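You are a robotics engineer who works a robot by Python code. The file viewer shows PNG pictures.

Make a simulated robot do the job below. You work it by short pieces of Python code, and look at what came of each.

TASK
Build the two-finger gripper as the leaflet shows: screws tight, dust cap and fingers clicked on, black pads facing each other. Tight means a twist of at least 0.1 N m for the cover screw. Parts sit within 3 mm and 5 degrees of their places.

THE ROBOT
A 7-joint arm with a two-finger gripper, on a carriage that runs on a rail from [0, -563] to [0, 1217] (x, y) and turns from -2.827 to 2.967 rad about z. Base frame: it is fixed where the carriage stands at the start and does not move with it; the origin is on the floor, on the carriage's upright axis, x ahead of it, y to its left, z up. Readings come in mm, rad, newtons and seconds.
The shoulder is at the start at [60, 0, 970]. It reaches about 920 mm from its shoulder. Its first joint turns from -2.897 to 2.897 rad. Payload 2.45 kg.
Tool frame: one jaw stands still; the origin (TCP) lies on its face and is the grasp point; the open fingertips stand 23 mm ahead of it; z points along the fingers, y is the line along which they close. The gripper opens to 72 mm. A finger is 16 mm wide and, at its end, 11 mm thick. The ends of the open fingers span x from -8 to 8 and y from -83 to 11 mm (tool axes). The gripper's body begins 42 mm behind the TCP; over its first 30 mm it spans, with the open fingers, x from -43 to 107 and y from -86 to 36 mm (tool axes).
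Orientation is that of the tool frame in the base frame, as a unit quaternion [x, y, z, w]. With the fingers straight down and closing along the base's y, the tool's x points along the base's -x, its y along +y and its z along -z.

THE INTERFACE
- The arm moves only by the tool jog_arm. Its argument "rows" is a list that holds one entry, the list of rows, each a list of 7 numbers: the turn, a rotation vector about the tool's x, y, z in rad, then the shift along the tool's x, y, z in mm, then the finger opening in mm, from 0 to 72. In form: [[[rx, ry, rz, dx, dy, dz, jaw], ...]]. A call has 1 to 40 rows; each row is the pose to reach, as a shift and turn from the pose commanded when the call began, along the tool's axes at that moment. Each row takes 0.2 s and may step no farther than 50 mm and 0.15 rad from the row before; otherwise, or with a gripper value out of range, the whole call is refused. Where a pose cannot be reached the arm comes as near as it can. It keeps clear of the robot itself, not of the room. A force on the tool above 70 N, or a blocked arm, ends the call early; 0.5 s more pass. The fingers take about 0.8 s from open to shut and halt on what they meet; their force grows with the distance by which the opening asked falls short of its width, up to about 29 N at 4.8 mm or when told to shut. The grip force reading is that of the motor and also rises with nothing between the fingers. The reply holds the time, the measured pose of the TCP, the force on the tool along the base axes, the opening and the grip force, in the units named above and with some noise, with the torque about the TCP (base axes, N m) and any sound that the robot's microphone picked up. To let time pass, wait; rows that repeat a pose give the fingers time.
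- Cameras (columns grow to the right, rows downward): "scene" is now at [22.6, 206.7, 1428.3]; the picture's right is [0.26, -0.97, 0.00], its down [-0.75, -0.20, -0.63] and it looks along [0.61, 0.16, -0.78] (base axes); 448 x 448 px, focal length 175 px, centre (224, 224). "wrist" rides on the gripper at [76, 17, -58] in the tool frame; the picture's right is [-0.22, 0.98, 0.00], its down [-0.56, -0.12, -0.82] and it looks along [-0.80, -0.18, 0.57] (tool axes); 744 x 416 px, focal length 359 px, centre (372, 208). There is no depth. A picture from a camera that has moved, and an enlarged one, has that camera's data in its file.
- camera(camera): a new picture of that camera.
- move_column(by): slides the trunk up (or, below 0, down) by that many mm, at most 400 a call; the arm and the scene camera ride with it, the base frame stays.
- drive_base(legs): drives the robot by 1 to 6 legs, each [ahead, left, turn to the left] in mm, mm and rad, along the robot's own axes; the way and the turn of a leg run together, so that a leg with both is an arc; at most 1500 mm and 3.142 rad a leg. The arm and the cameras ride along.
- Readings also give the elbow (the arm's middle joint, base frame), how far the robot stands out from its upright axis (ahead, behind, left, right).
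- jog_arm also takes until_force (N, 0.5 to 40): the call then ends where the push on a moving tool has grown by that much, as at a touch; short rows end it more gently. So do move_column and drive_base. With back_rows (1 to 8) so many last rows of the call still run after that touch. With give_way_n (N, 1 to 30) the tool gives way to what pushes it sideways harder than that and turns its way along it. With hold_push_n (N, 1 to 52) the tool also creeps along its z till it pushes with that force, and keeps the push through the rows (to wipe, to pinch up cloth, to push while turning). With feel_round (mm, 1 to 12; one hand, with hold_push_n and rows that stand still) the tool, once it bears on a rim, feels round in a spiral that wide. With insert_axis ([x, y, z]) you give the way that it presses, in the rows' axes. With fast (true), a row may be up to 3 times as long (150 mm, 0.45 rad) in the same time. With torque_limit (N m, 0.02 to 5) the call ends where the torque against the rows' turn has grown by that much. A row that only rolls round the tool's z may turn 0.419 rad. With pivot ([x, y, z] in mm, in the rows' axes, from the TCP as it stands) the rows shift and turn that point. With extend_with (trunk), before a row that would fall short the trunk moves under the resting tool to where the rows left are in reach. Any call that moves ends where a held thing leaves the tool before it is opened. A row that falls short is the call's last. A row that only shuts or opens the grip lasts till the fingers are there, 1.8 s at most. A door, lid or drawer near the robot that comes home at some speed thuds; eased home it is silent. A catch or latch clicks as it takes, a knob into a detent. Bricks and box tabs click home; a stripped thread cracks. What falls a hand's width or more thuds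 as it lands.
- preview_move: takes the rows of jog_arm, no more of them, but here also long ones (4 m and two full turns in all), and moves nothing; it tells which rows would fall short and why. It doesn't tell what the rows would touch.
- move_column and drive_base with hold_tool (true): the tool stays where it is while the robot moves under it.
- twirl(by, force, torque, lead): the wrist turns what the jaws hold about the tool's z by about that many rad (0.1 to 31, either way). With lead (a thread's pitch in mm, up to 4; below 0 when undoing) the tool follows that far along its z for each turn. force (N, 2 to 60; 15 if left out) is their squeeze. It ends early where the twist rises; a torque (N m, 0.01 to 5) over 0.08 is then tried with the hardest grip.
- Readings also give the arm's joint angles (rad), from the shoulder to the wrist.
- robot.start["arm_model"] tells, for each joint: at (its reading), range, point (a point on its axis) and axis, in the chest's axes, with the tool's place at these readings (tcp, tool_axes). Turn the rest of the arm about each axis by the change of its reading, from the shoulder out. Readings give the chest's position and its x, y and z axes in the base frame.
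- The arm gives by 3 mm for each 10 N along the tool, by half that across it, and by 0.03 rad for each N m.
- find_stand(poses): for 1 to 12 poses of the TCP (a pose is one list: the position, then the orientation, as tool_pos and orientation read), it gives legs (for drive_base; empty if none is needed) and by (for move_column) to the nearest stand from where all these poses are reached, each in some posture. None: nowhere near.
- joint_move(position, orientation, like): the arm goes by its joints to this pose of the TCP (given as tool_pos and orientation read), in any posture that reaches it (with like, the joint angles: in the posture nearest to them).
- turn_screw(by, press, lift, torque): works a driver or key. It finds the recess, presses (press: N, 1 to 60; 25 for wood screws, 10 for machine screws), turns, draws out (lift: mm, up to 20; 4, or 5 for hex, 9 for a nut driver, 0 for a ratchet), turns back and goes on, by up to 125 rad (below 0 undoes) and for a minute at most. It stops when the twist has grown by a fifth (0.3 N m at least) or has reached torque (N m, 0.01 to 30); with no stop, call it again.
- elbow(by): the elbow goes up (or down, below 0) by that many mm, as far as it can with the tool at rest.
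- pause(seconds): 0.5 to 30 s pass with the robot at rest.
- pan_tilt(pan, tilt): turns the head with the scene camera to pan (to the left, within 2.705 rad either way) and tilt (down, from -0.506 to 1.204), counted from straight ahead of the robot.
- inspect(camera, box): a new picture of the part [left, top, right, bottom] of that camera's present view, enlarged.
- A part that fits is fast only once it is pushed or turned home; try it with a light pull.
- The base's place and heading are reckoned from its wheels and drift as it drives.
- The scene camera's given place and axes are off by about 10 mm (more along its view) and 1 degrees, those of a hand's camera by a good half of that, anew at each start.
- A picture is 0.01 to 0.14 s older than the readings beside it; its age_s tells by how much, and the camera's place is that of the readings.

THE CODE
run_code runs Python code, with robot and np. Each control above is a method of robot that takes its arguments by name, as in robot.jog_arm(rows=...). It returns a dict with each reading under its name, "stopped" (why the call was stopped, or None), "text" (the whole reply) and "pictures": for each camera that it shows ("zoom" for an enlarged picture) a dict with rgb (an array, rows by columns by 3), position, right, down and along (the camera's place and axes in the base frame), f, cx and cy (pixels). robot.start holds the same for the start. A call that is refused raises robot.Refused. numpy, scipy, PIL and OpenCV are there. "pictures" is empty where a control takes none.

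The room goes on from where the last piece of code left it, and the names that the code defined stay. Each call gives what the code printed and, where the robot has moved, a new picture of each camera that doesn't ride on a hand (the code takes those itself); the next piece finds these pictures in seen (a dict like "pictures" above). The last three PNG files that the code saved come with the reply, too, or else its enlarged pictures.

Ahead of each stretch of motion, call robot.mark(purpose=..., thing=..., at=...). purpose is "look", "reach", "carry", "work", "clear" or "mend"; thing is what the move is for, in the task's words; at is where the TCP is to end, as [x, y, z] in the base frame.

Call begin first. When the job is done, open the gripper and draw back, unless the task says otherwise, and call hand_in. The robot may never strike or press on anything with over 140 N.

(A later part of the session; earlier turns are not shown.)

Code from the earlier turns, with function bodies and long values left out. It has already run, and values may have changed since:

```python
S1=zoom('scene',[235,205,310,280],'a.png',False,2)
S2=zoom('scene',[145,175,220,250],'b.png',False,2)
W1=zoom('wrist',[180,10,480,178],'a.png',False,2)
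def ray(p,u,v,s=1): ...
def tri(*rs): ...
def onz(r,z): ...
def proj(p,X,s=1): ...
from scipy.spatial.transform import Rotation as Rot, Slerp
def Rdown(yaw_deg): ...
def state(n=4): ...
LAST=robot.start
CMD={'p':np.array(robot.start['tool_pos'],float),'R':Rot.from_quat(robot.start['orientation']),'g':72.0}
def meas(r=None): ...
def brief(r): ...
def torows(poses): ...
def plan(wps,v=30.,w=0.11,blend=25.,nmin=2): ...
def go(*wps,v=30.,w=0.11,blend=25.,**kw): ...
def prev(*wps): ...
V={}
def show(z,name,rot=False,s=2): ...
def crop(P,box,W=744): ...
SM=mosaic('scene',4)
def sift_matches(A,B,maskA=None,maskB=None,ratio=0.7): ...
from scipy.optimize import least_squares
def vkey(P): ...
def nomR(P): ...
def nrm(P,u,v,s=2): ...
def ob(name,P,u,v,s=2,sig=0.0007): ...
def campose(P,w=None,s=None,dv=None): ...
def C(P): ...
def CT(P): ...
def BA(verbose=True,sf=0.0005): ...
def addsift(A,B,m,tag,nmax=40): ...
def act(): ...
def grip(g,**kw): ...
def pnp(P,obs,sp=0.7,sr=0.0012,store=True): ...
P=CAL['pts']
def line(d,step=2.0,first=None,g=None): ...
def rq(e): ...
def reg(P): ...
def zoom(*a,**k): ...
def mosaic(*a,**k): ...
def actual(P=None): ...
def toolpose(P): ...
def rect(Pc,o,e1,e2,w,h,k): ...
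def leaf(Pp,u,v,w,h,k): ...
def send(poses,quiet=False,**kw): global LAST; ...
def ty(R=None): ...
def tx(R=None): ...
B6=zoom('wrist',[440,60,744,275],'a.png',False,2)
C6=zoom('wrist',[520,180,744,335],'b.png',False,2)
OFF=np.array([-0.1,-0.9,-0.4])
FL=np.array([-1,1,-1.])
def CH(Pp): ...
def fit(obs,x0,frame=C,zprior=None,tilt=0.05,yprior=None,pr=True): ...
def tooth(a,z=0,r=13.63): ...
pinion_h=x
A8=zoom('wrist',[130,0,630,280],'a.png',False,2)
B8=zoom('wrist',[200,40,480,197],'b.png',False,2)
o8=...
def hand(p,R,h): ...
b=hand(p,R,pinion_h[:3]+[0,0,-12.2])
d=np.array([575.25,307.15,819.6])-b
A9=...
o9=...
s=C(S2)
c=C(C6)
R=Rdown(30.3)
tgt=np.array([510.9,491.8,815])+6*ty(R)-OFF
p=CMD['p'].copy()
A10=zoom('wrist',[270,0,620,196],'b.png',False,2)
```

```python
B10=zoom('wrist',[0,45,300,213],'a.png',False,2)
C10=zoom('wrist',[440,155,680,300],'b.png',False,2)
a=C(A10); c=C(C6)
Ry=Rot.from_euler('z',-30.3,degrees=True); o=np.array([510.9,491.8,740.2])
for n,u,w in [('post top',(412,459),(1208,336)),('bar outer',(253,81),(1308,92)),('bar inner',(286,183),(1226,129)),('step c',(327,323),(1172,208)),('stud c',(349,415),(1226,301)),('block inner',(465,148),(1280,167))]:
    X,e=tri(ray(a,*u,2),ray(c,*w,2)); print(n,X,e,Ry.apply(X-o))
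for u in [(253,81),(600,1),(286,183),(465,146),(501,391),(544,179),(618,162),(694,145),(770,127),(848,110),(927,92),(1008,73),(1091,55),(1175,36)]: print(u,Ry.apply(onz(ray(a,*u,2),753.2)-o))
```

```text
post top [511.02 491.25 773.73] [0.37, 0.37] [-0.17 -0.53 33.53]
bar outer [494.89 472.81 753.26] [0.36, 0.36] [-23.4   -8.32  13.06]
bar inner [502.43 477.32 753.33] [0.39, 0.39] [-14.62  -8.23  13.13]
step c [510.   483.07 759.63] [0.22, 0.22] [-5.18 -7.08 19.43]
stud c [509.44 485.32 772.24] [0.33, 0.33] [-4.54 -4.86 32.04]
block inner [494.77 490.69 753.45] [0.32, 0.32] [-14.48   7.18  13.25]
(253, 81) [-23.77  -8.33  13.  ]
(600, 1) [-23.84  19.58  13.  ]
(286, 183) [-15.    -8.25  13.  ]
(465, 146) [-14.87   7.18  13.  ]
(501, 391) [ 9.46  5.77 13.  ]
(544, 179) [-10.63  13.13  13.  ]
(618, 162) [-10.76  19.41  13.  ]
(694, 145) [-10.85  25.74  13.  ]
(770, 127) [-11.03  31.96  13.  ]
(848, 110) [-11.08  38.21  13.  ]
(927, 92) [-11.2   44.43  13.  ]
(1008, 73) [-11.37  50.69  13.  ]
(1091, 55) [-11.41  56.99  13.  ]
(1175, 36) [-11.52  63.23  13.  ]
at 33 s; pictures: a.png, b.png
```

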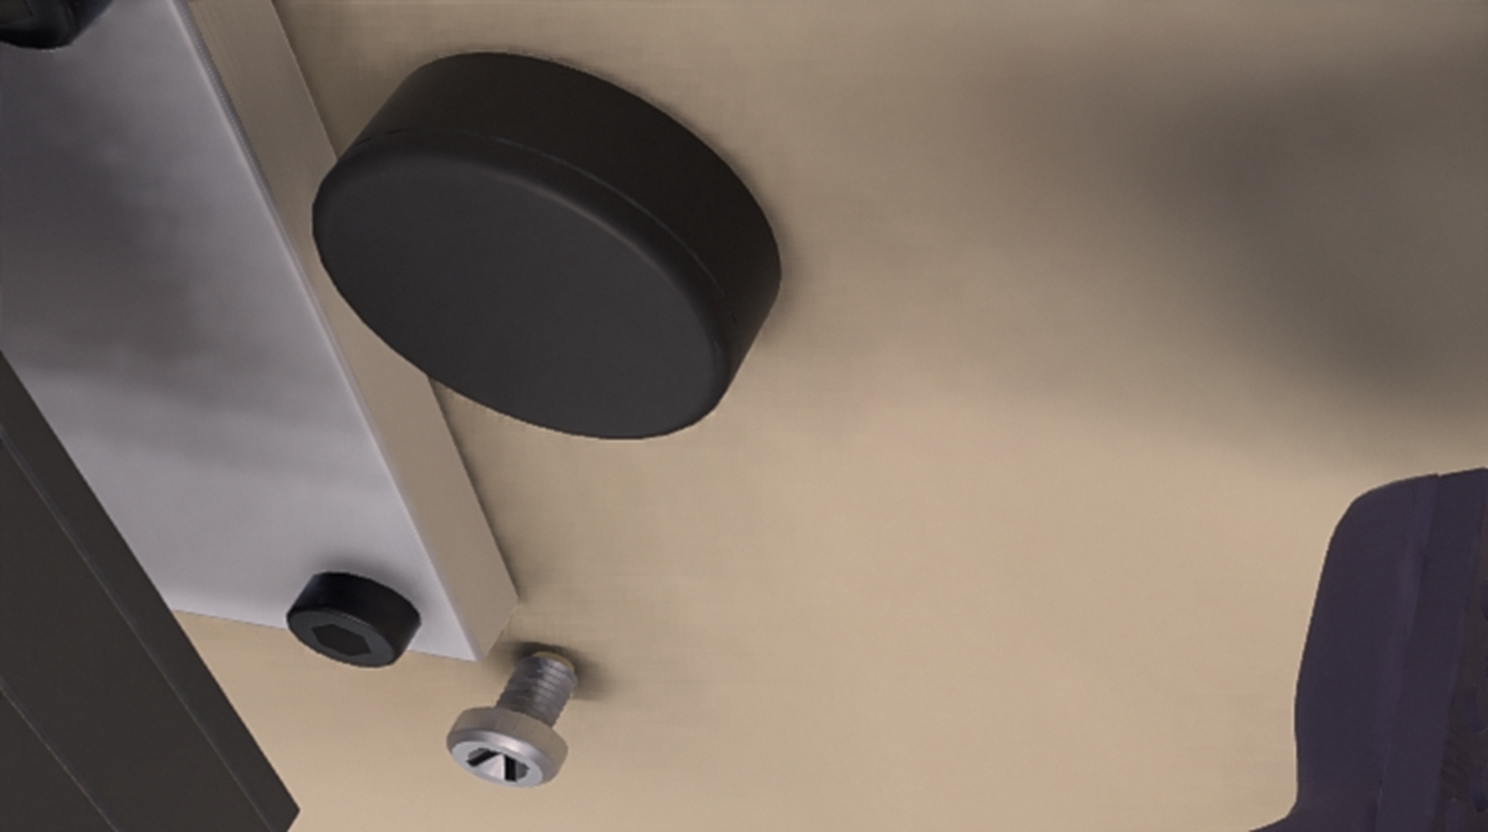

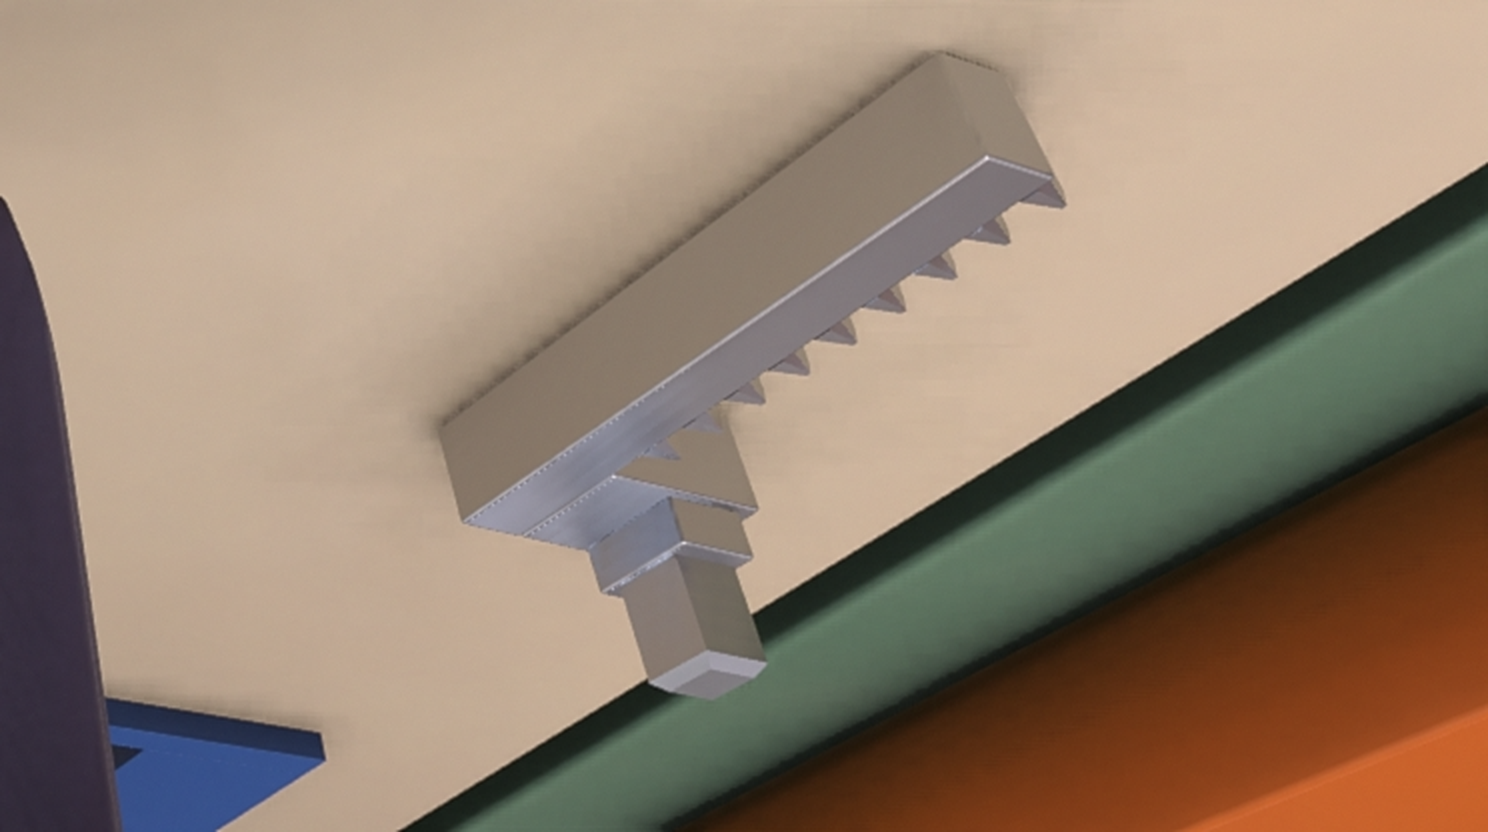

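```python
ob('screw2',B10,497,766); ob('screw2',B6,403,438)
p,Ra=actual(); off=p-CMD['p']; off=(off+OFF)/2
R=Rdown(31.1); tgt=np.array([510.95,491.25,783.9])+5.2*ty(R)-off
go((tgt+[0,0,16]+0.8*ty(R),R,19),(tgt,R,19),v=15,blend=6)
act()
grip(0)
robot.mark(purpose='carry',thing='first rack',at=[575,269,835])
p=CMD['p'].copy(); R=Rdown(0); tgt=np.array([575.5,306.9-42+4.2,783.9+(805.5-740.2)+6])-OFF
go((p+[0,0,60],None,0),([540,380,885],Rdown(15),0),(tgt+[-2,0,26],R,0),(tgt,R,0),blend=14)
act()
A11=zoom('wrist',[250,0,744,277],'a.png',False,2)
B11=zoom('wrist',[300,40,610,213],'b.png',False,2)
```

```text
t 34.4 pos [507.6 496.5 784.4] cmd [508.54 496.96 783.92] rot err [-0.14  0.08 -0.14] F [0.4, -0.2, 0.2] M [0.01, 0.0, 0.0] gap 19.4 gf 0.1 stop None
    joint angles: [-0.81, 1.107, 0.061, 1.066, -0.375, 1.14, 0.023] | joints allow a turn about the tool's z of: [4.014, -3.316]
actual [508.28 496.14 784.73] off [-0.26 -0.82  0.81] rot [-0.05  0.1  -0.16]
t 35.2 pos [507.7 496.4 784.3] cmd [508.54 496.96 783.92] rot err [-0.14  0.08 -0.14] F [1.4, -1.1, 0.1] M [0.02, 0.01, 0.0] gap 8.3 gf 29.1 stop None
    mean force: [-0.28, -0.01, -0.23] | joint angles: [-0.81, 1.107, 0.061, 1.066, -0.375, 1.14, 0.023] | joints allow a turn about the tool's z of: [4.014, -3.316]
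t 38.5 pos [574.6 270.6 856.6] cmd [575.6 270.  855.6] rot err [0.   0.11 0.  ] F [0.3, -1.0, -1.7] M [-0.01, -0.01, -0.01] gap 8.3 gf 28.7 stop None
    joint angles: [-0.515, 0.794, -0.052, 1.517, -0.206, 0.97, 0.185] | joints allow a turn about the tool's z of: [4.538, -3.665]
actual [574.11 270.59 855.37] off [-1.49  0.59 -0.23] rot [0.07 0.1  0.01]
at 38 s; pictures: scene, a.png, b.png
```

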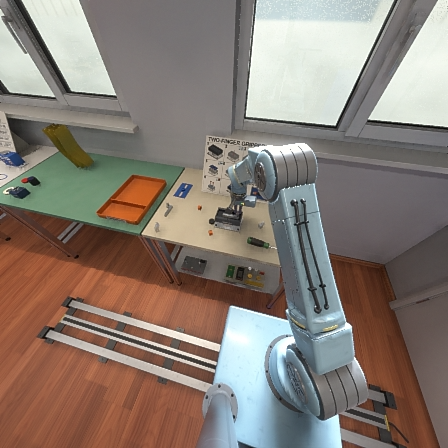

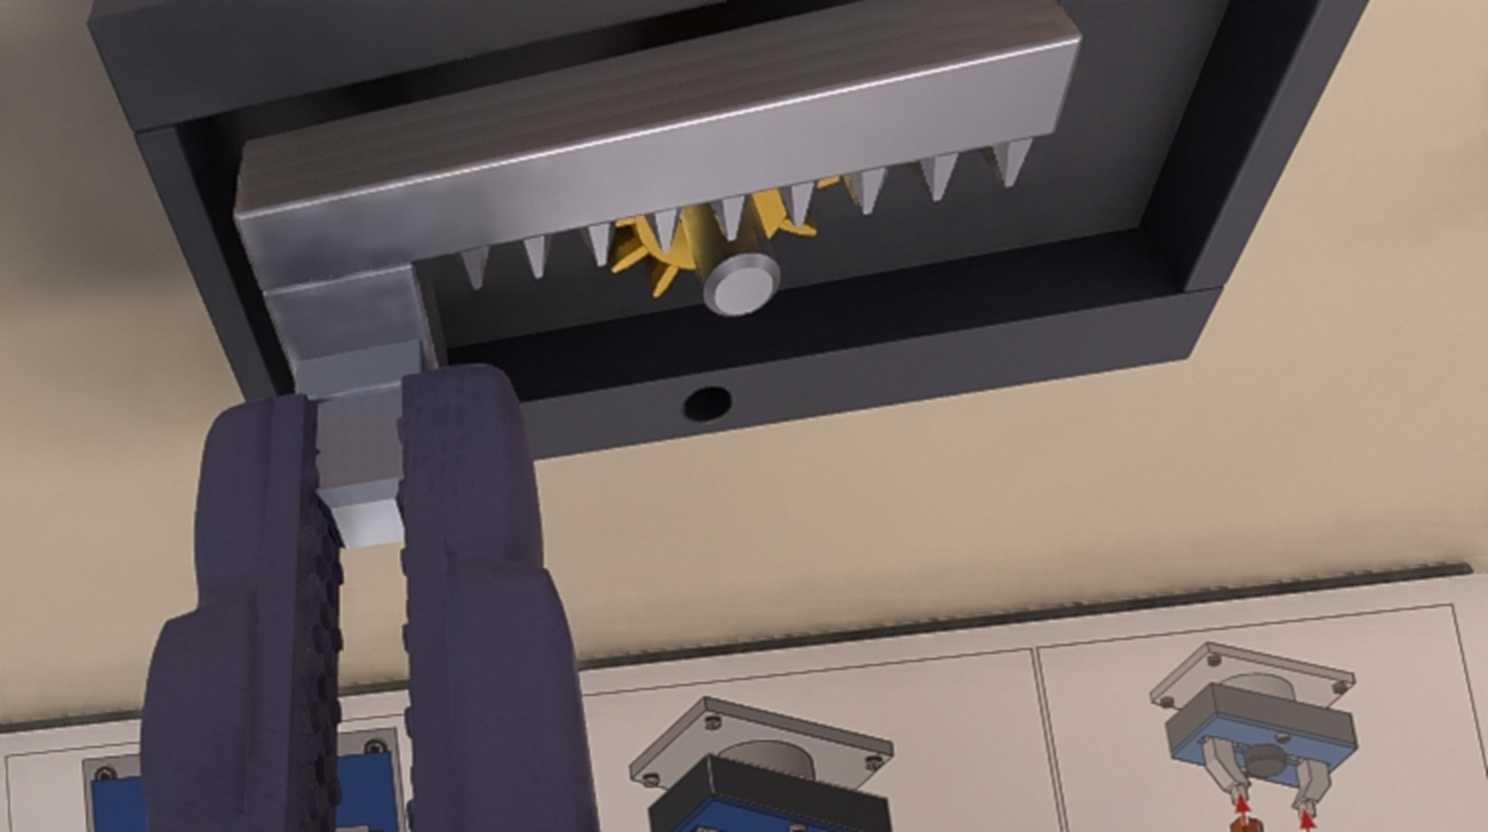

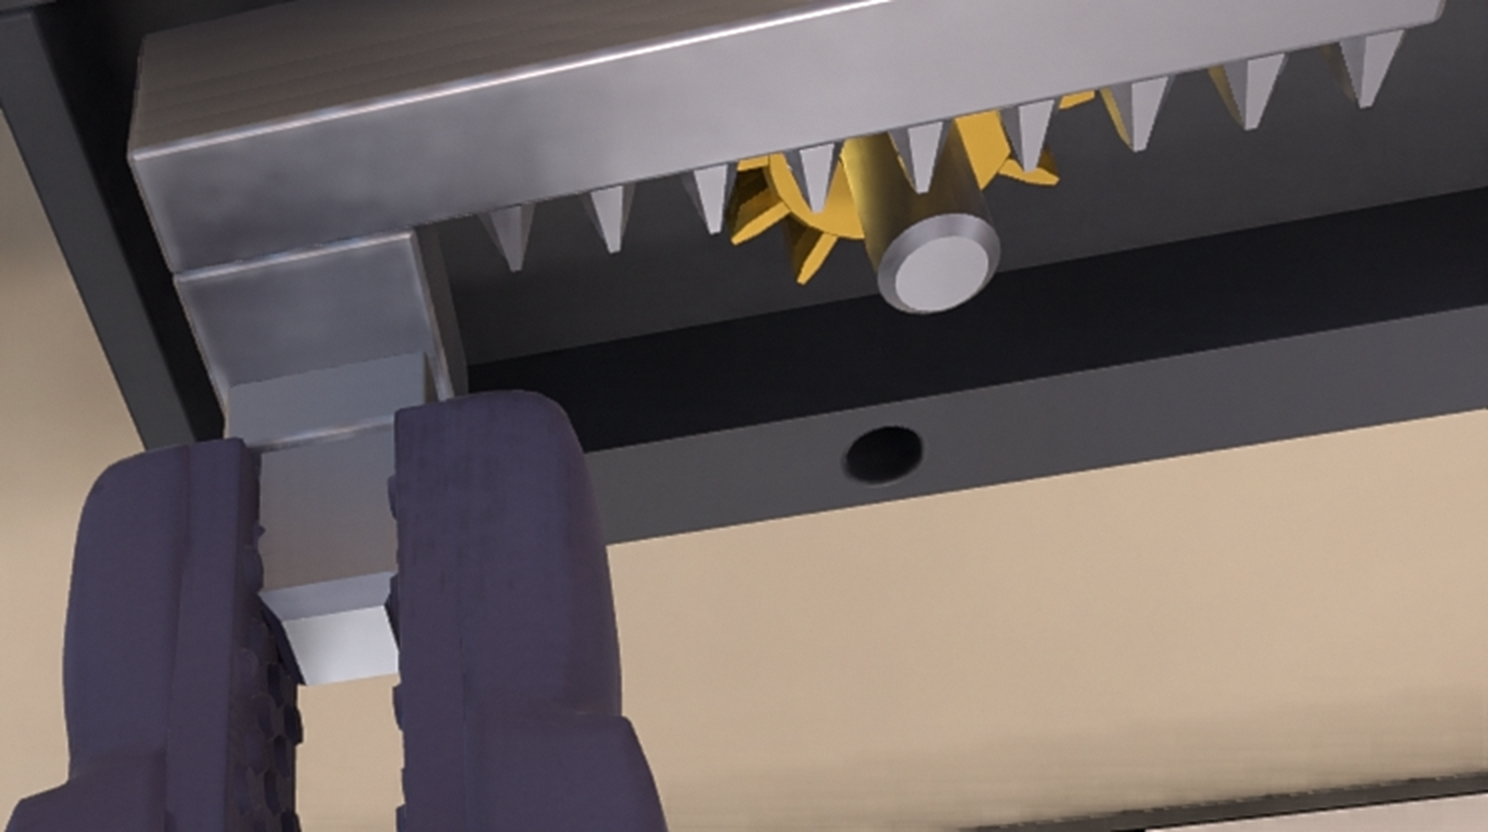

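```python
o11=[('house top FR',A11,87,23),('in FR',A11,175,125),('back hole',B11,883,455),('in BL',A11,1185,290),('house top BL',A11,1189,358),('floor BL',A11,1140,227)]
p,Ra=pnp(A11,o11,sp=1.0); print(p,p-CMD['p'])
def rt(k): return [-10.25,13.7+6.283*k,13]
m10=[(rt(k),A10,*u) for k,u in enumerate([(544,179),(618,162),(694,145),(770,127),(848,110),(927,92),(1008,73),(1091,55),(1175,36)])]+[([-23.4,-7.6,13],A10,253,81),([-14.6,-7.6,13],A10,286,183),([-14.6,7.6,13],A10,465,146),([-4.3,-4.3,32],A10,349,415),([0,0,33.5],A10,412,459)]
fit(m10,[511,491,740,31],zprior=(740.2,.3))
m11=[(rt(k),B11,*u) for k,u in enumerate([(517,270),(615,252),(715,232),(818,212),(922,192),(1029,171),(1139,150),(1251,129),(1366,107)])]+[([-23.4,-7.6,13],B11,128,156),([-14.6,-7.6,13],B11,174,275),([-14.6,7.6,13],B11,415,229),([-4.3,-4.3,32],B11,260,594),([0,0,33.5],B11,344,646),([-23.4,67.1,13],A11,1082,36),([-14.6,67.1,13],A11,1054,133),([-23.4,-7.6,0],B11,143,34)]
x=fit(m11,[575,265,811,0],tilt=1.0); x=fit(m11,[575,265,811,0],tilt=0.5,zprior=(p[2]-44.2,0.4))
T=np.array([onz(ray(C(B11),*t,2),803.7) for t in [(734,242),(803,282),(1057,181)]])-P['centre hole']; print(np.linalg.norm(T[:,:2],axis=1),np.degrees(np.arctan2(T[:,1],T[:,0])))
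print(tri(ray(C(B11),941,273,2),ray(C(B6),1018,357,2)), onz(ray(C(B11),941,273,2),819.6))
```

```text
pnp dv [ 0.83 -0.41  0.43] [ 0.02 -0.04 -0.1 ] res [-0.87 -1.37  0.96  0.57  1.03 -0.52  0.23  1.23  1.16 -0.3  -2.44  0.74]
[574.94 270.17 855.8 ] [-0.66  0.17  0.2 ]
fit [510.88 491.23 740.    30.97   0.01  -0.01] sd [0.08 0.07 0.14 0.09 0.05 0.05] res [1.47 1.06 1.08 0.26 0.3  0.3  0.8  0.56 0.85 0.57 0.67 2.42 1.59 1.17]
fit [575.05 265.44 812.36  -0.3   -1.    -1.56] sd [0.13 0.07 0.25 0.16 0.23 0.39] res [0.96 1.2  0.85 0.69 0.86 0.53 0.72 1.38 2.38 2.36 0.61 3.58 0.46 0.75 2.87 2.64 3.11]
fit [575.1  265.53 811.93  -0.09  -0.67  -0.91] sd [0.12 0.06 0.19 0.14 0.19 0.3 ] res [1.21 1.46 1.   0.91 0.9  0.63 0.96 1.49 2.27 2.18 0.81 3.68 0.56 0.5  3.47 2.9  2.77]
[13.35 13.3  13.86] [-59.99 -28.71  61.76]
(array([575.25, 307.18, 819.58]), [0.03, 0.03]) [575.2  307.15 819.6 ]
at 38 s; pictures: none, as the robot has not moved
```

```python
r=send(line([0,0,-21],1.5,first=[0.4,-0.7,-1]),until_force=4)
act()
A12=zoom('wrist',[250,0,744,277],'a.png',False,2)
B12=zoom('wrist',[300,40,610,213],'b.png',False,2)
```

```text
t 42.1 pos [575.8 268.6 837.3] cmd [576.   269.3  837.63] rot err [0.   0.11 0.  ] F [0.3, 0.1, 0.7] M [-0.08, 0.01, 0.01] gap 8.3 gf 28.9 stop stopped in row 15: the force on the tool changed by as much as was asked; the commanded pose now lies on the row's line, as far along as the tool got
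    joint angles: [-0.51, 0.824, -0.049, 1.524, -0.192, 0.929, 0.194] | joints allow a turn about the tool's z of: [4.538, -3.665] | stopped in row 15: the force on the tool changed by as much as was asked; the commanded pose now lies on the row's line, as far along as the tool got
actual [576.32 268.29 837.05] off [ 0.32 -1.01 -0.58] rot [0.04 0.05 0.04]
at 42 s; pictures: scene, a.png, b.png
```

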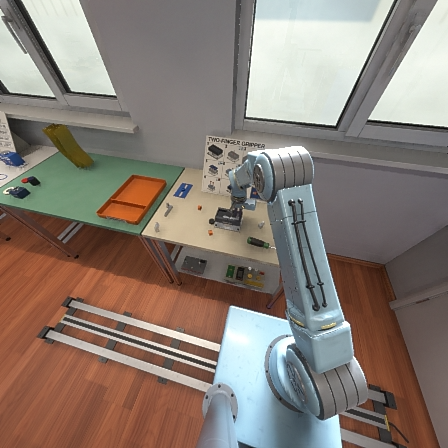

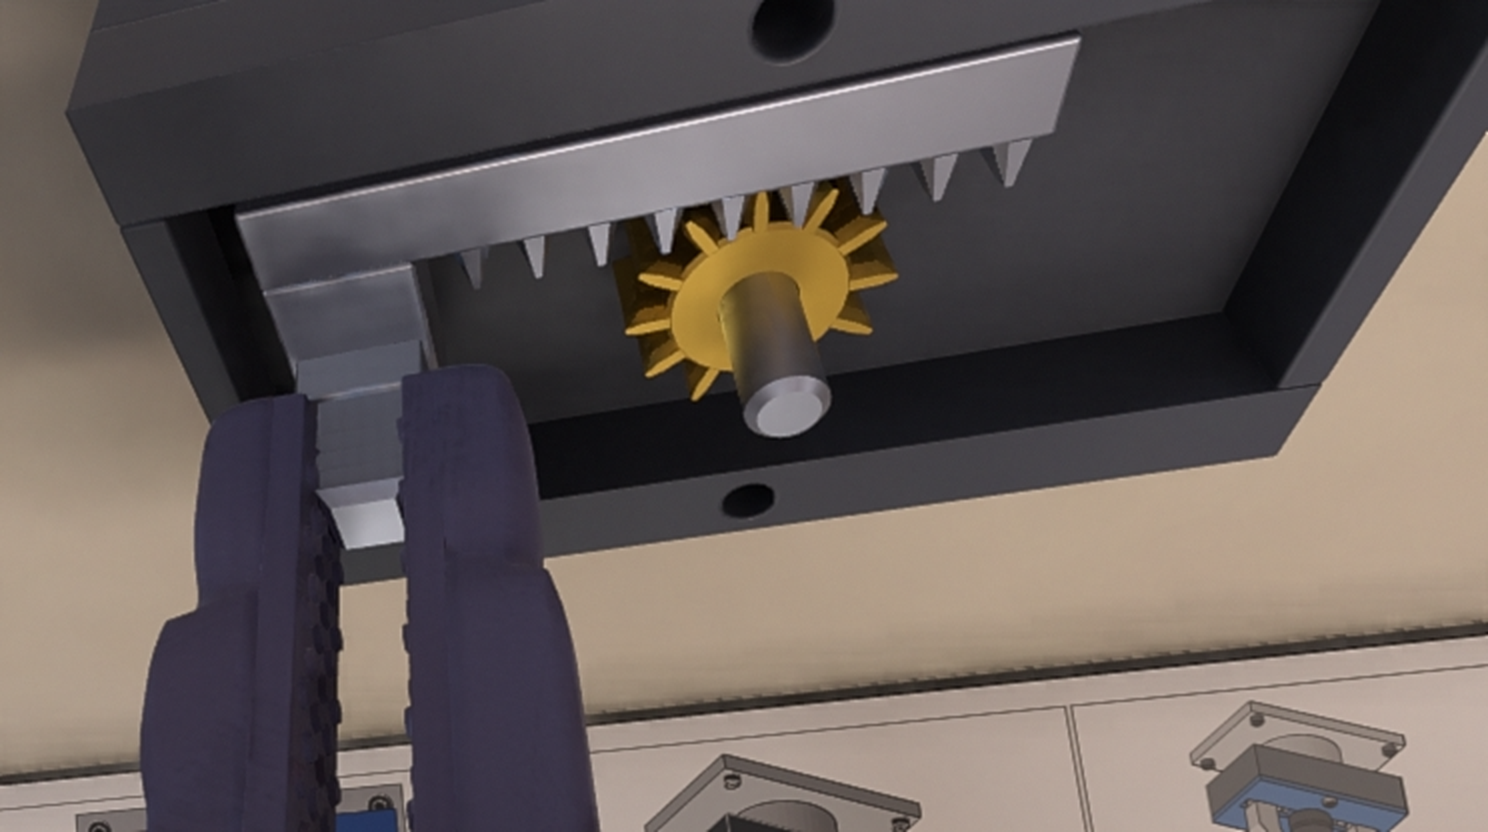

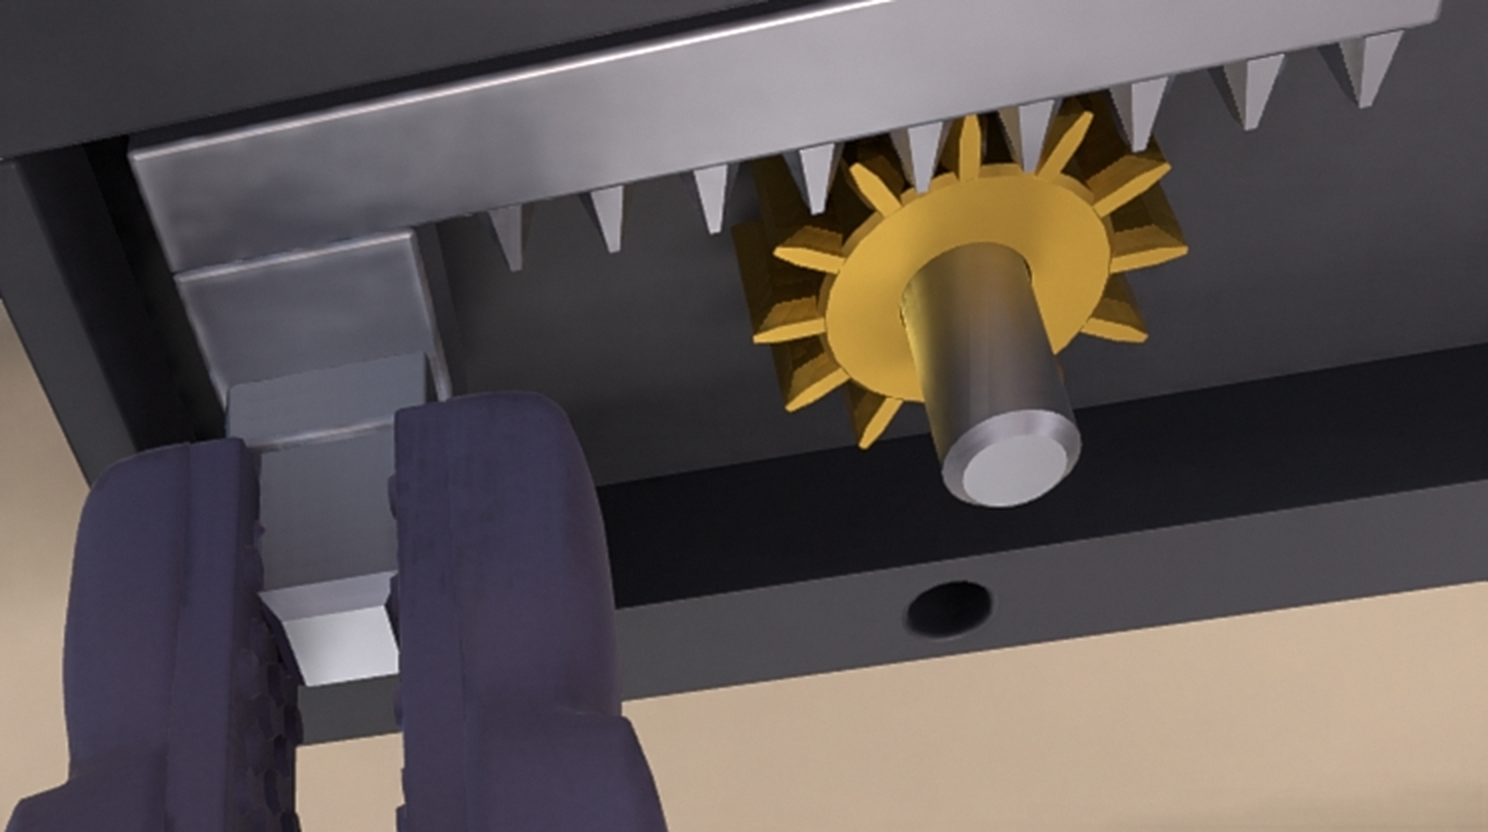

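```python
def pose(p,R): return [*map(float,p),*map(float,R.as_quat())]
c=C(C10); c6=C(C6)
mB=[([-23.4,-7.6,13],C10,463,522),([-23.4,67.1,13],C10,988,156),([-14.6,67.1,13],C10,1052,177),([0,0,33.5],C10,711,684),([-23.4,-7.6,0],C10,440,430),([-23.4,67.1,0],C10,939,52),([-23.4,-7.6,13],C6,441,661),([-23.4,67.1,13],C6,861,602),([0,0,33.5],C6,513,792)]
xB=fit(mB,[603,651,740,85])
print(robot.find_stand(poses=[pose([607,651,784],Rdown(-94.5)),pose([755,625,770],Rdown(-92)),pose([755,625,860],Rdown(-92))])['text'])
print(robot.find_stand(poses=[pose([607,651,784],Rdown(-94.5)),pose([742,625,770],Rdown(88)),pose([742,625,860],Rdown(88))])['text'])
print(robot.find_stand(poses=[pose([770,625,770],Rdown(-92)),pose([725,214,770],Rdown(0))])['text'])
s=C(S1)
print('table front edge',[onz(ray(s,*u,2),740.2) for u in [(0,597),(450,693),(896,793)]], 'right edge',onz(ray(s,858,0,2),740.2))
print('driver',P['tip'],P['handle hole'],tri(ray(C(S1),144,418,2),ray(C(W1),857,160,2)),tri(ray(C(S1),408,491,2),ray(C(W1),438,206,2)))
show(SM,'a.png',s=0.7)
```

```text
fit [603.42 650.53 740.03  86.48   0.     0.  ] sd [0.16 0.23 0.16 0.17 0.05 0.05] res [0.98 0.31 1.9  0.2  1.42 1.08 1.79 2.68 2.26]
legs: None
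by: None
legs: [[0.0, 525.1, 0.0]]
by: 0.0
legs: None
by: None
table front edge [array([403.87, 238.33, 740.2 ]), array([405.19,  72.67, 740.2 ]), array([404.55, -81.81, 740.2 ])] right edge [810.03 -87.73 740.2 ]
driver [470.44  -5.19 745.24] [488.65 184.15 771.02] (array([489.14, 198.49, 751.82]), [1.0, 1.0]) (array([474.73,  97.26, 759.53]), [0.23, 0.23])
at 42 s; pictures: scene, a.png
```

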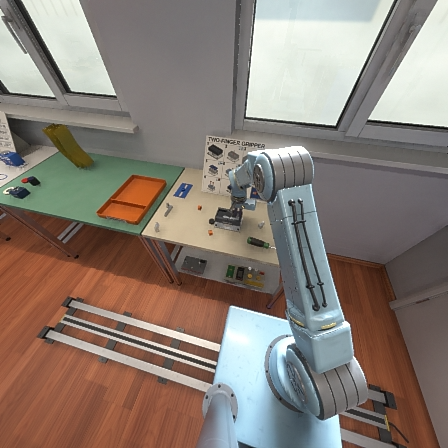

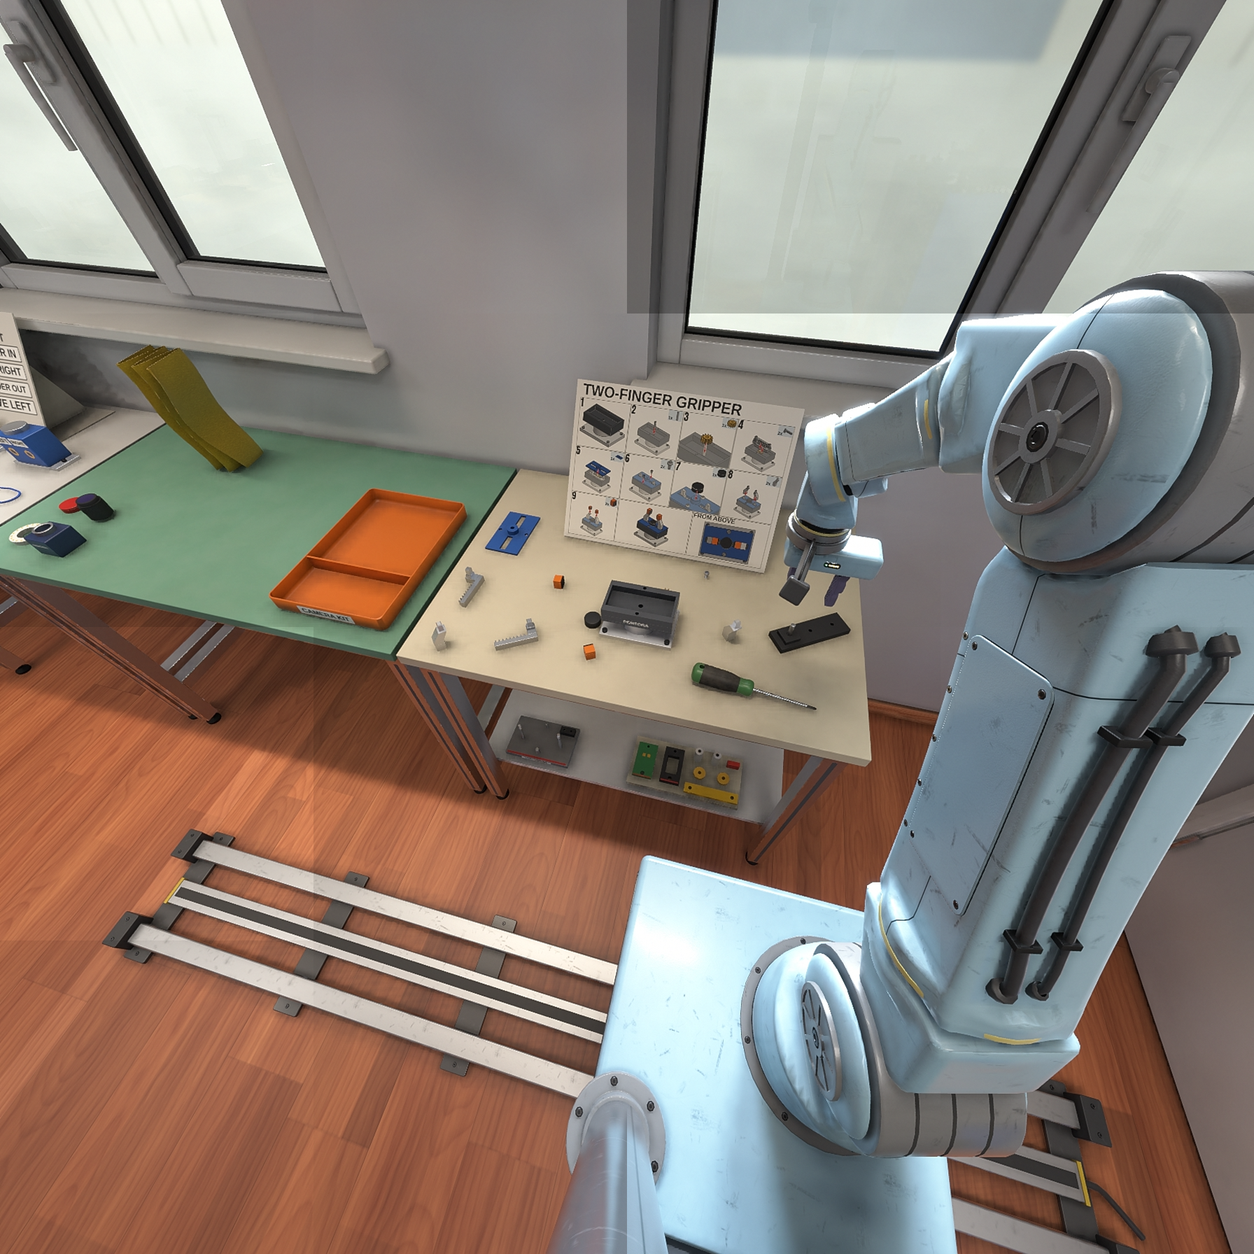

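```python
AM=robot.start['arm_model']; q_at=np.array(AM['at']); QR=np.array(AM['range']); AP=np.array(AM['point']); AX=np.array(AM['axis']); AX/=np.linalg.norm(AX,axis=1,keepdims=True)
def fk(q,pts=False):
    R=np.eye(3);t=np.zeros(3);out=[]
    for i in range(7):
        out.append(R@AP[i]+t)
        a=AX[i];th=q[i]-q_at[i];K=np.array([[0,-a[2],a[1]],[a[2],0,-a[0]],[-a[1],a[0],0]]);Ri=np.eye(3)+np.sin(th)*K+(1-np.cos(th))*K@K
        t=t+R@(AP[i]-Ri@AP[i]);R=R@Ri
    r=(R@np.array(AM['tcp'])+t,R@np.array(AM['tool_axes']).T)
    return (*r,np.array(out)) if pts else r
def ik(p,R,q0,by=0,cz=970,head=0):
    Rh=Rot.from_euler('z',-head); pt=Rh.apply(np.array(p,float)-[0,by,cz]);Rm=(Rh*R).as_matrix()
    def f(q):
        a,b=fk(q); return np.r_[a-pt,300*Rot.from_matrix(Rm.T@b).as_rotvec(),0.3*(q-q0)]
    s=least_squares(f,np.clip(q0,QR[:,0]+.01,QR[:,1]-.01),bounds=(QR[:,0],QR[:,1])); return s.x,np.linalg.norm(s.fun[:6])
q=np.array(LAST['joint angles']); print(fk(q)[0]+[0,0,970],LAST['tool_pos'])
for by in (400,450,525):
    print(by)
    for n,p,R in [('rackB',[607,651,784],Rdown(-93.5)),('cover88',[742,625,770],Rdown(88)),('cover88up',[742,625,830],Rdown(88)),('cover0',[755,637,770],Rdown(0)),('screw1',[724,214,770],Rdown(0)),('house',[575,307,850],Rdown(0))]:
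        print('  ',n,*ik(p,R,q,by))
for ps in ([pose([742,625,770],Rdown(88))],[pose([742,625,770],Rdown(88)),pose([735,625,830],Rdown(88))],[pose([742,625,770],Rdown(88)),pose([720,210,770],Rdown(60))],[pose([742,625,770],Rdown(88)),pose([724,214,770],Rdown(0))]):
    print(robot.find_stand(poses=ps)['text'])
```

```text
[575.6  268.6  836.32] [575.8, 268.6, 837.3]
400
   rackB [-0.7   1.   -0.47  1.44  0.28  0.97  1.42] 0.0005449981191505246
   cover88 [-0.29  1.32  0.11  0.63 -0.52  1.42 -1.58] 0.0032780187569618592
   cover88up [-0.29  1.24  0.09  0.61 -0.54  1.53 -1.64] 0.0035804907211686434
   cover0 [-0.34  1.5  -0.16  0.21 -0.37  1.71 -0.21] 0.42386080564824613
   screw1 [ 0.26  1.19 -0.03  0.91 -0.3   1.22 -0.62] 0.001190222268089425
   house [ 0.17  0.69 -0.01  1.76 -0.19  0.8  -0.4 ] 0.0004625357265770447
450
   rackB [-0.64  0.97 -0.47  1.53  0.32  0.91  1.33] 0.0005121179931393685
   cover88 [-0.2   1.25  0.16  0.79 -0.53  1.31 -1.58] 0.002228748860604218
   cover88up [-0.2   1.17  0.14  0.78 -0.55  1.42 -1.63] 0.002387480803308842
   cover0 [-0.29  1.33 -0.08  0.61 -0.32  1.43 -0.18] 0.0025363639072841517
   screw1 [ 0.33  1.25 -0.04  0.78 -0.32  1.31 -0.73] 0.0017050092391073782
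   house [ 0.26  0.71 -0.01  1.72 -0.2   0.83 -0.5 ] 0.0005069290406633126
525
   rackB [-0.52  0.93 -0.47  1.62  0.35  0.85  1.19] 0.0004655929773831395
   cover88 [-0.07  1.2   0.19  0.92 -0.55  1.23 -1.63] 0.0017651547008069343
   cover88up [-0.08  1.11  0.18  0.91 -0.55  1.34 -1.68] 0.0018682143399953997
   cover0 [-0.18  1.25 -0.06  0.79 -0.3   1.3  -0.23] 0.0014649771232914215
   screw1 [ 0.42  1.47 -0.12  0.29 -0.37  1.66 -0.96] 0.01767653768180294
   house [ 0.39  0.76 -0.01  1.62 -0.23  0.89 -0.64] 0.0005690974597916548
legs: [[0.0, 525.1, 0.0]]
by: 0.0
legs: [[-0.1, 600.1, 0.0]]
by: 0.0
legs: None
by: None
legs: None
by: None
at 42 s; pictures: scene
```

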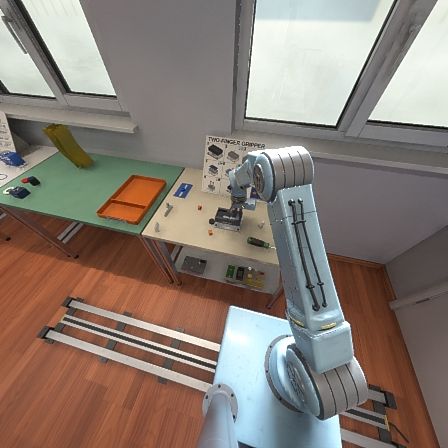

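```python
for by in (450,475):
    s=np.array([0,by,0])
    print(by)
    prev(([742,625,840]-s,Rdown(88),30),([742,625,770]-s,Rdown(88),30))
    prev(([724,214,840]-s,Rdown(0),30),([724,214,770]-s,Rdown(0),30))
def Rhor(az,pitch=0):
    z=np.array([np.cos(np.radians(az))*np.cos(np.radians(pitch)),np.sin(np.radians(az))*np.cos(np.radians(pitch)),-np.sin(np.radians(pitch))])
    y=np.cross(z,[0,0,1]); y/=np.linalg.norm(y); return Rot.from_matrix(np.c_[np.cross(y,z),y,z])
s=np.array([0,450,0])
for az in (0,-20,-40):
    print(az,*ik([420,150,757],Rhor(az,4),np.array([1.0,0.5,0,2.2,0,1.5,0]),450))
    print(robot.find_stand(poses=[pose([420,150,757]-s,Rhor(az,4)),pose([420,150,757]-s-70*Rhor(az,4).apply([0,0,1]),Rhor(az,4))])['text'])
    prev(([450,150,880]-s,Rdown(0),30),([420,150,860]-s,Rhor(az,4),50),([420,150,757]-s-70*Rhor(az,4).apply([0,0,1]),Rhor(az,4),50),([420,150,757]-s,Rhor(az,4),50))
    R2=Rhor(az,4)*Rot.from_euler('z',180,degrees=True)
    prev(([450,150,880]-s,Rdown(0),30),([420,150,860]-s,R2,50),([420,150,757]-s-70*R2.apply([0,0,1]),R2,50),([420,150,757]-s,R2,50))
```

```text
450
every row is in reach
every row is in reach
475
every row is in reach
every row is in reach
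0 [ 1.08  1.17  0.05  2.21  1.47  1.92 -0.85] 0.0008634189901313057
legs: []
by: 0.0
every row is in reach
every row is in reach
-20 [ 0.96  1.19  0.06  2.34  1.74  2.25 -1.07] 0.001090224917514887
legs: []
by: 0.0
every row is in reach
every row is in reach
-40 [ 0.8   1.21  0.1   2.38  2.07  2.53 -1.13] 0.0012266921206228333
legs: []
by: 0.0
every row is in reach
every row is in reach
at 42 s; pictures: scene
```

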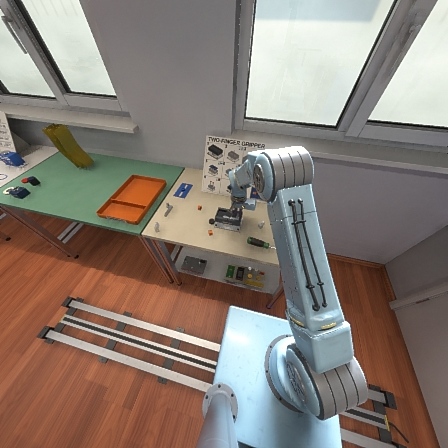

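```python
s=np.array([0,435,0]); prev(([742,625,860]-s,Rdown(88),30),([742,625,765]-s,Rdown(88),30))
robot.mark(purpose='clear',thing='first rack',at=[600,265,885])
send([(CMD['p']+[0,0,-0.6],CMD['R'],17)])
A13=zoom('wrist',[250,0,744,277],'b.png',False,2)
p=CMD['p'].copy()
go((p+[0,1.5,14],None,20),(p+[0,1.5,35],None,22),([607,262,885],Rdown(-93.5),22),blend=10)
robot.mark(purpose='reach',thing='second rack',at=[609,650,784])
m0=meas()[0]
r=robot.drive_base(legs=[[0,435,0]]); LAST=r; print(r['text'])
CMD['p']=CMD['p']+meas()[0]-m0
act()
```

```text
every row is in reach
t 42.9 pos [575.8 268.7 837.3] cmd [576.   269.3  837.03] rot err [0.   0.11 0.  ] F [0.5, -0.5, 0.3] M [-0.02, 0.01, 0.03] gap 17.3 gf 0.1 stop None
    joint angles: [-0.51, 0.824, -0.049, 1.524, -0.192, 0.929, 0.194] | joints allow a turn about the tool's z of: [4.538, -3.665]
t 47.2 pos [605.7 260.9 885.8] cmd [607. 262. 885.] rot err [ 0.08 -0.08  0.1 ] F [-0.4, 0.1, -0.2] M [-0.01, -0.01, -0.03] gap 21.3 gf 0.0 stop None
    joint angles: [-0.724, 0.859, -0.494, 1.384, 0.113, 1.183, 1.445] | joints allow a turn about the tool's z of: [2.967, -5.236]
t: 50.0
tool_pos: [608.7, 687.7, 884.0]
orientation: [0.729, 0.685, 0.0, 0.0]
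force: [0.6, 0.1, 0.3]
moment: [-0.05, -0.01, 0.01]
finger_gap: 21.3
grasp_force: 0.0
joint angles: [-0.723, 0.859, -0.494, 1.384, 0.113, 1.183, 1.447]
elbow: [319.0, 630.6, 1210.5]
trunk travel left (down, up): [-453.0, 137.0]
robot x, y, heading: [2.0, 427.8, -0.0]
stands out: [659.0, 228.0, 998.0, 1203.0]
chest position: [-0.2, 428.9, 970.0]
chest axes: [[1.0, -0.003, -0.0001], [0.003, 1.0, 0.0], [0.0001, 0.0, 1.0]]
head pan, tilt: [0.262, 0.89]
actual [608.65 688.33 883.62] off [-1.35 -0.47  0.42] rot [-0.03 -0.06 -0.03]
at 50 s; pictures: scene, b.png
```

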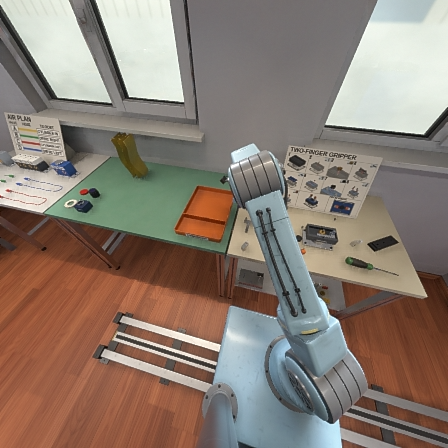

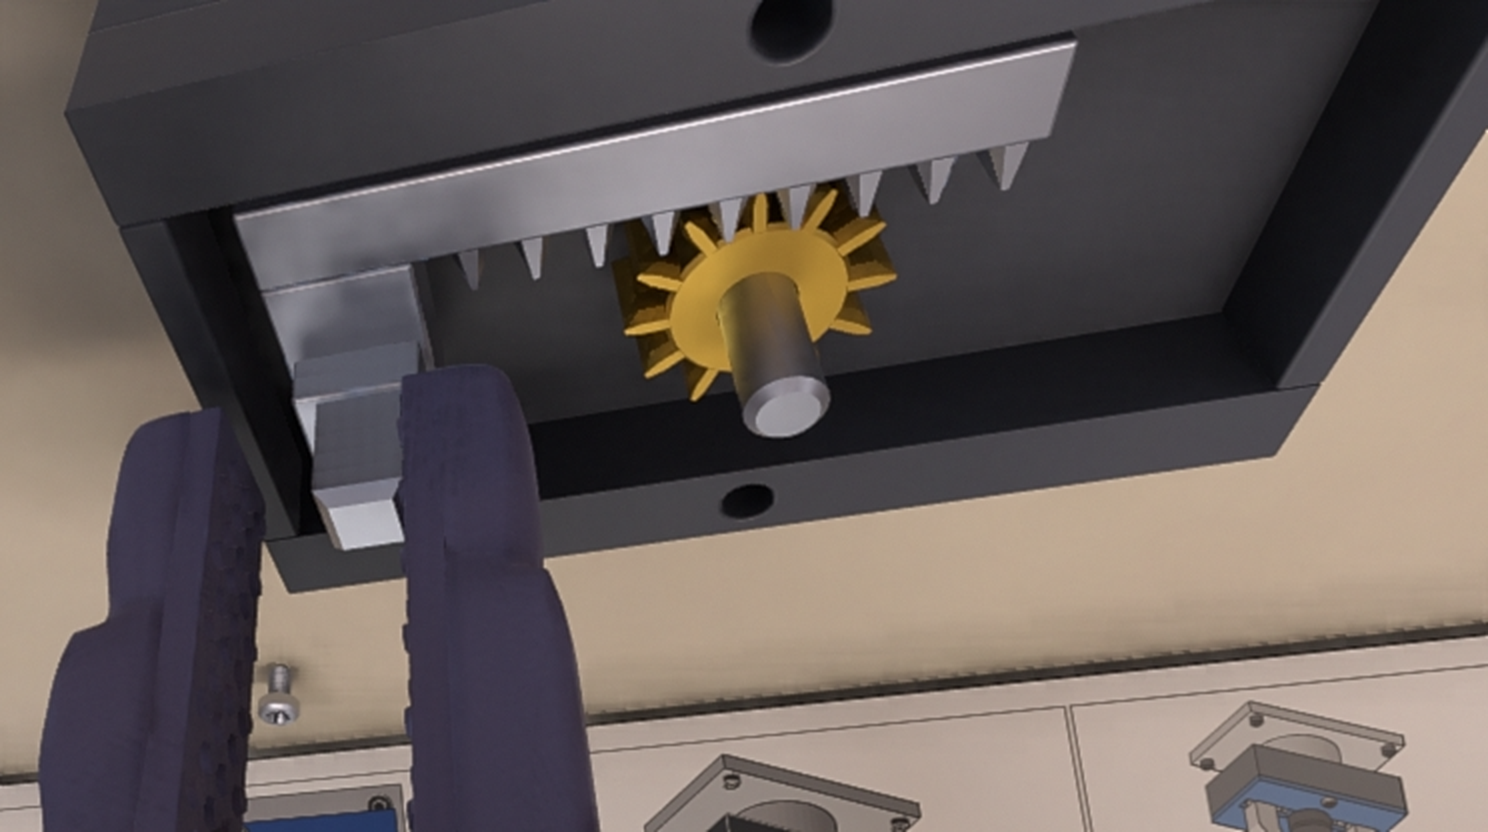

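```python
V[6]=mosaic(); show(V[6],'a.png',s=2/3)
R=Rdown(-93.5); tgt=np.array([603.4,650.5,815])+6*ty(R)-OFF
go((tgt,R,22))
act()
V[7]=mosaic(); show(V[7],'b.png',s=2/3)
A14=zoom('wrist',[100,20,450,216],'c.png',False,2)
```

```text
t 51.6 pos [606.5 652.8 815.9] cmd [609.49 651.03 815.4 ] rot err [ 0.    0.   -0.06] F [-0.5, 0.1, 0.6] M [0.0, -0.04, 0.02] gap 21.3 gf 0.0 stop None
    joint angles: [-0.658, 0.92, -0.452, 1.491, 0.222, 0.984, 1.403] | joints allow a turn about the tool's z of: [2.967, -5.236]
actual [606.33 653.21 816.56] off [-3.16  2.17  1.16] rot [-0.01 -0.01 -0.05]
at 52 s; pictures: scene, a.png, b.png, c.png
```

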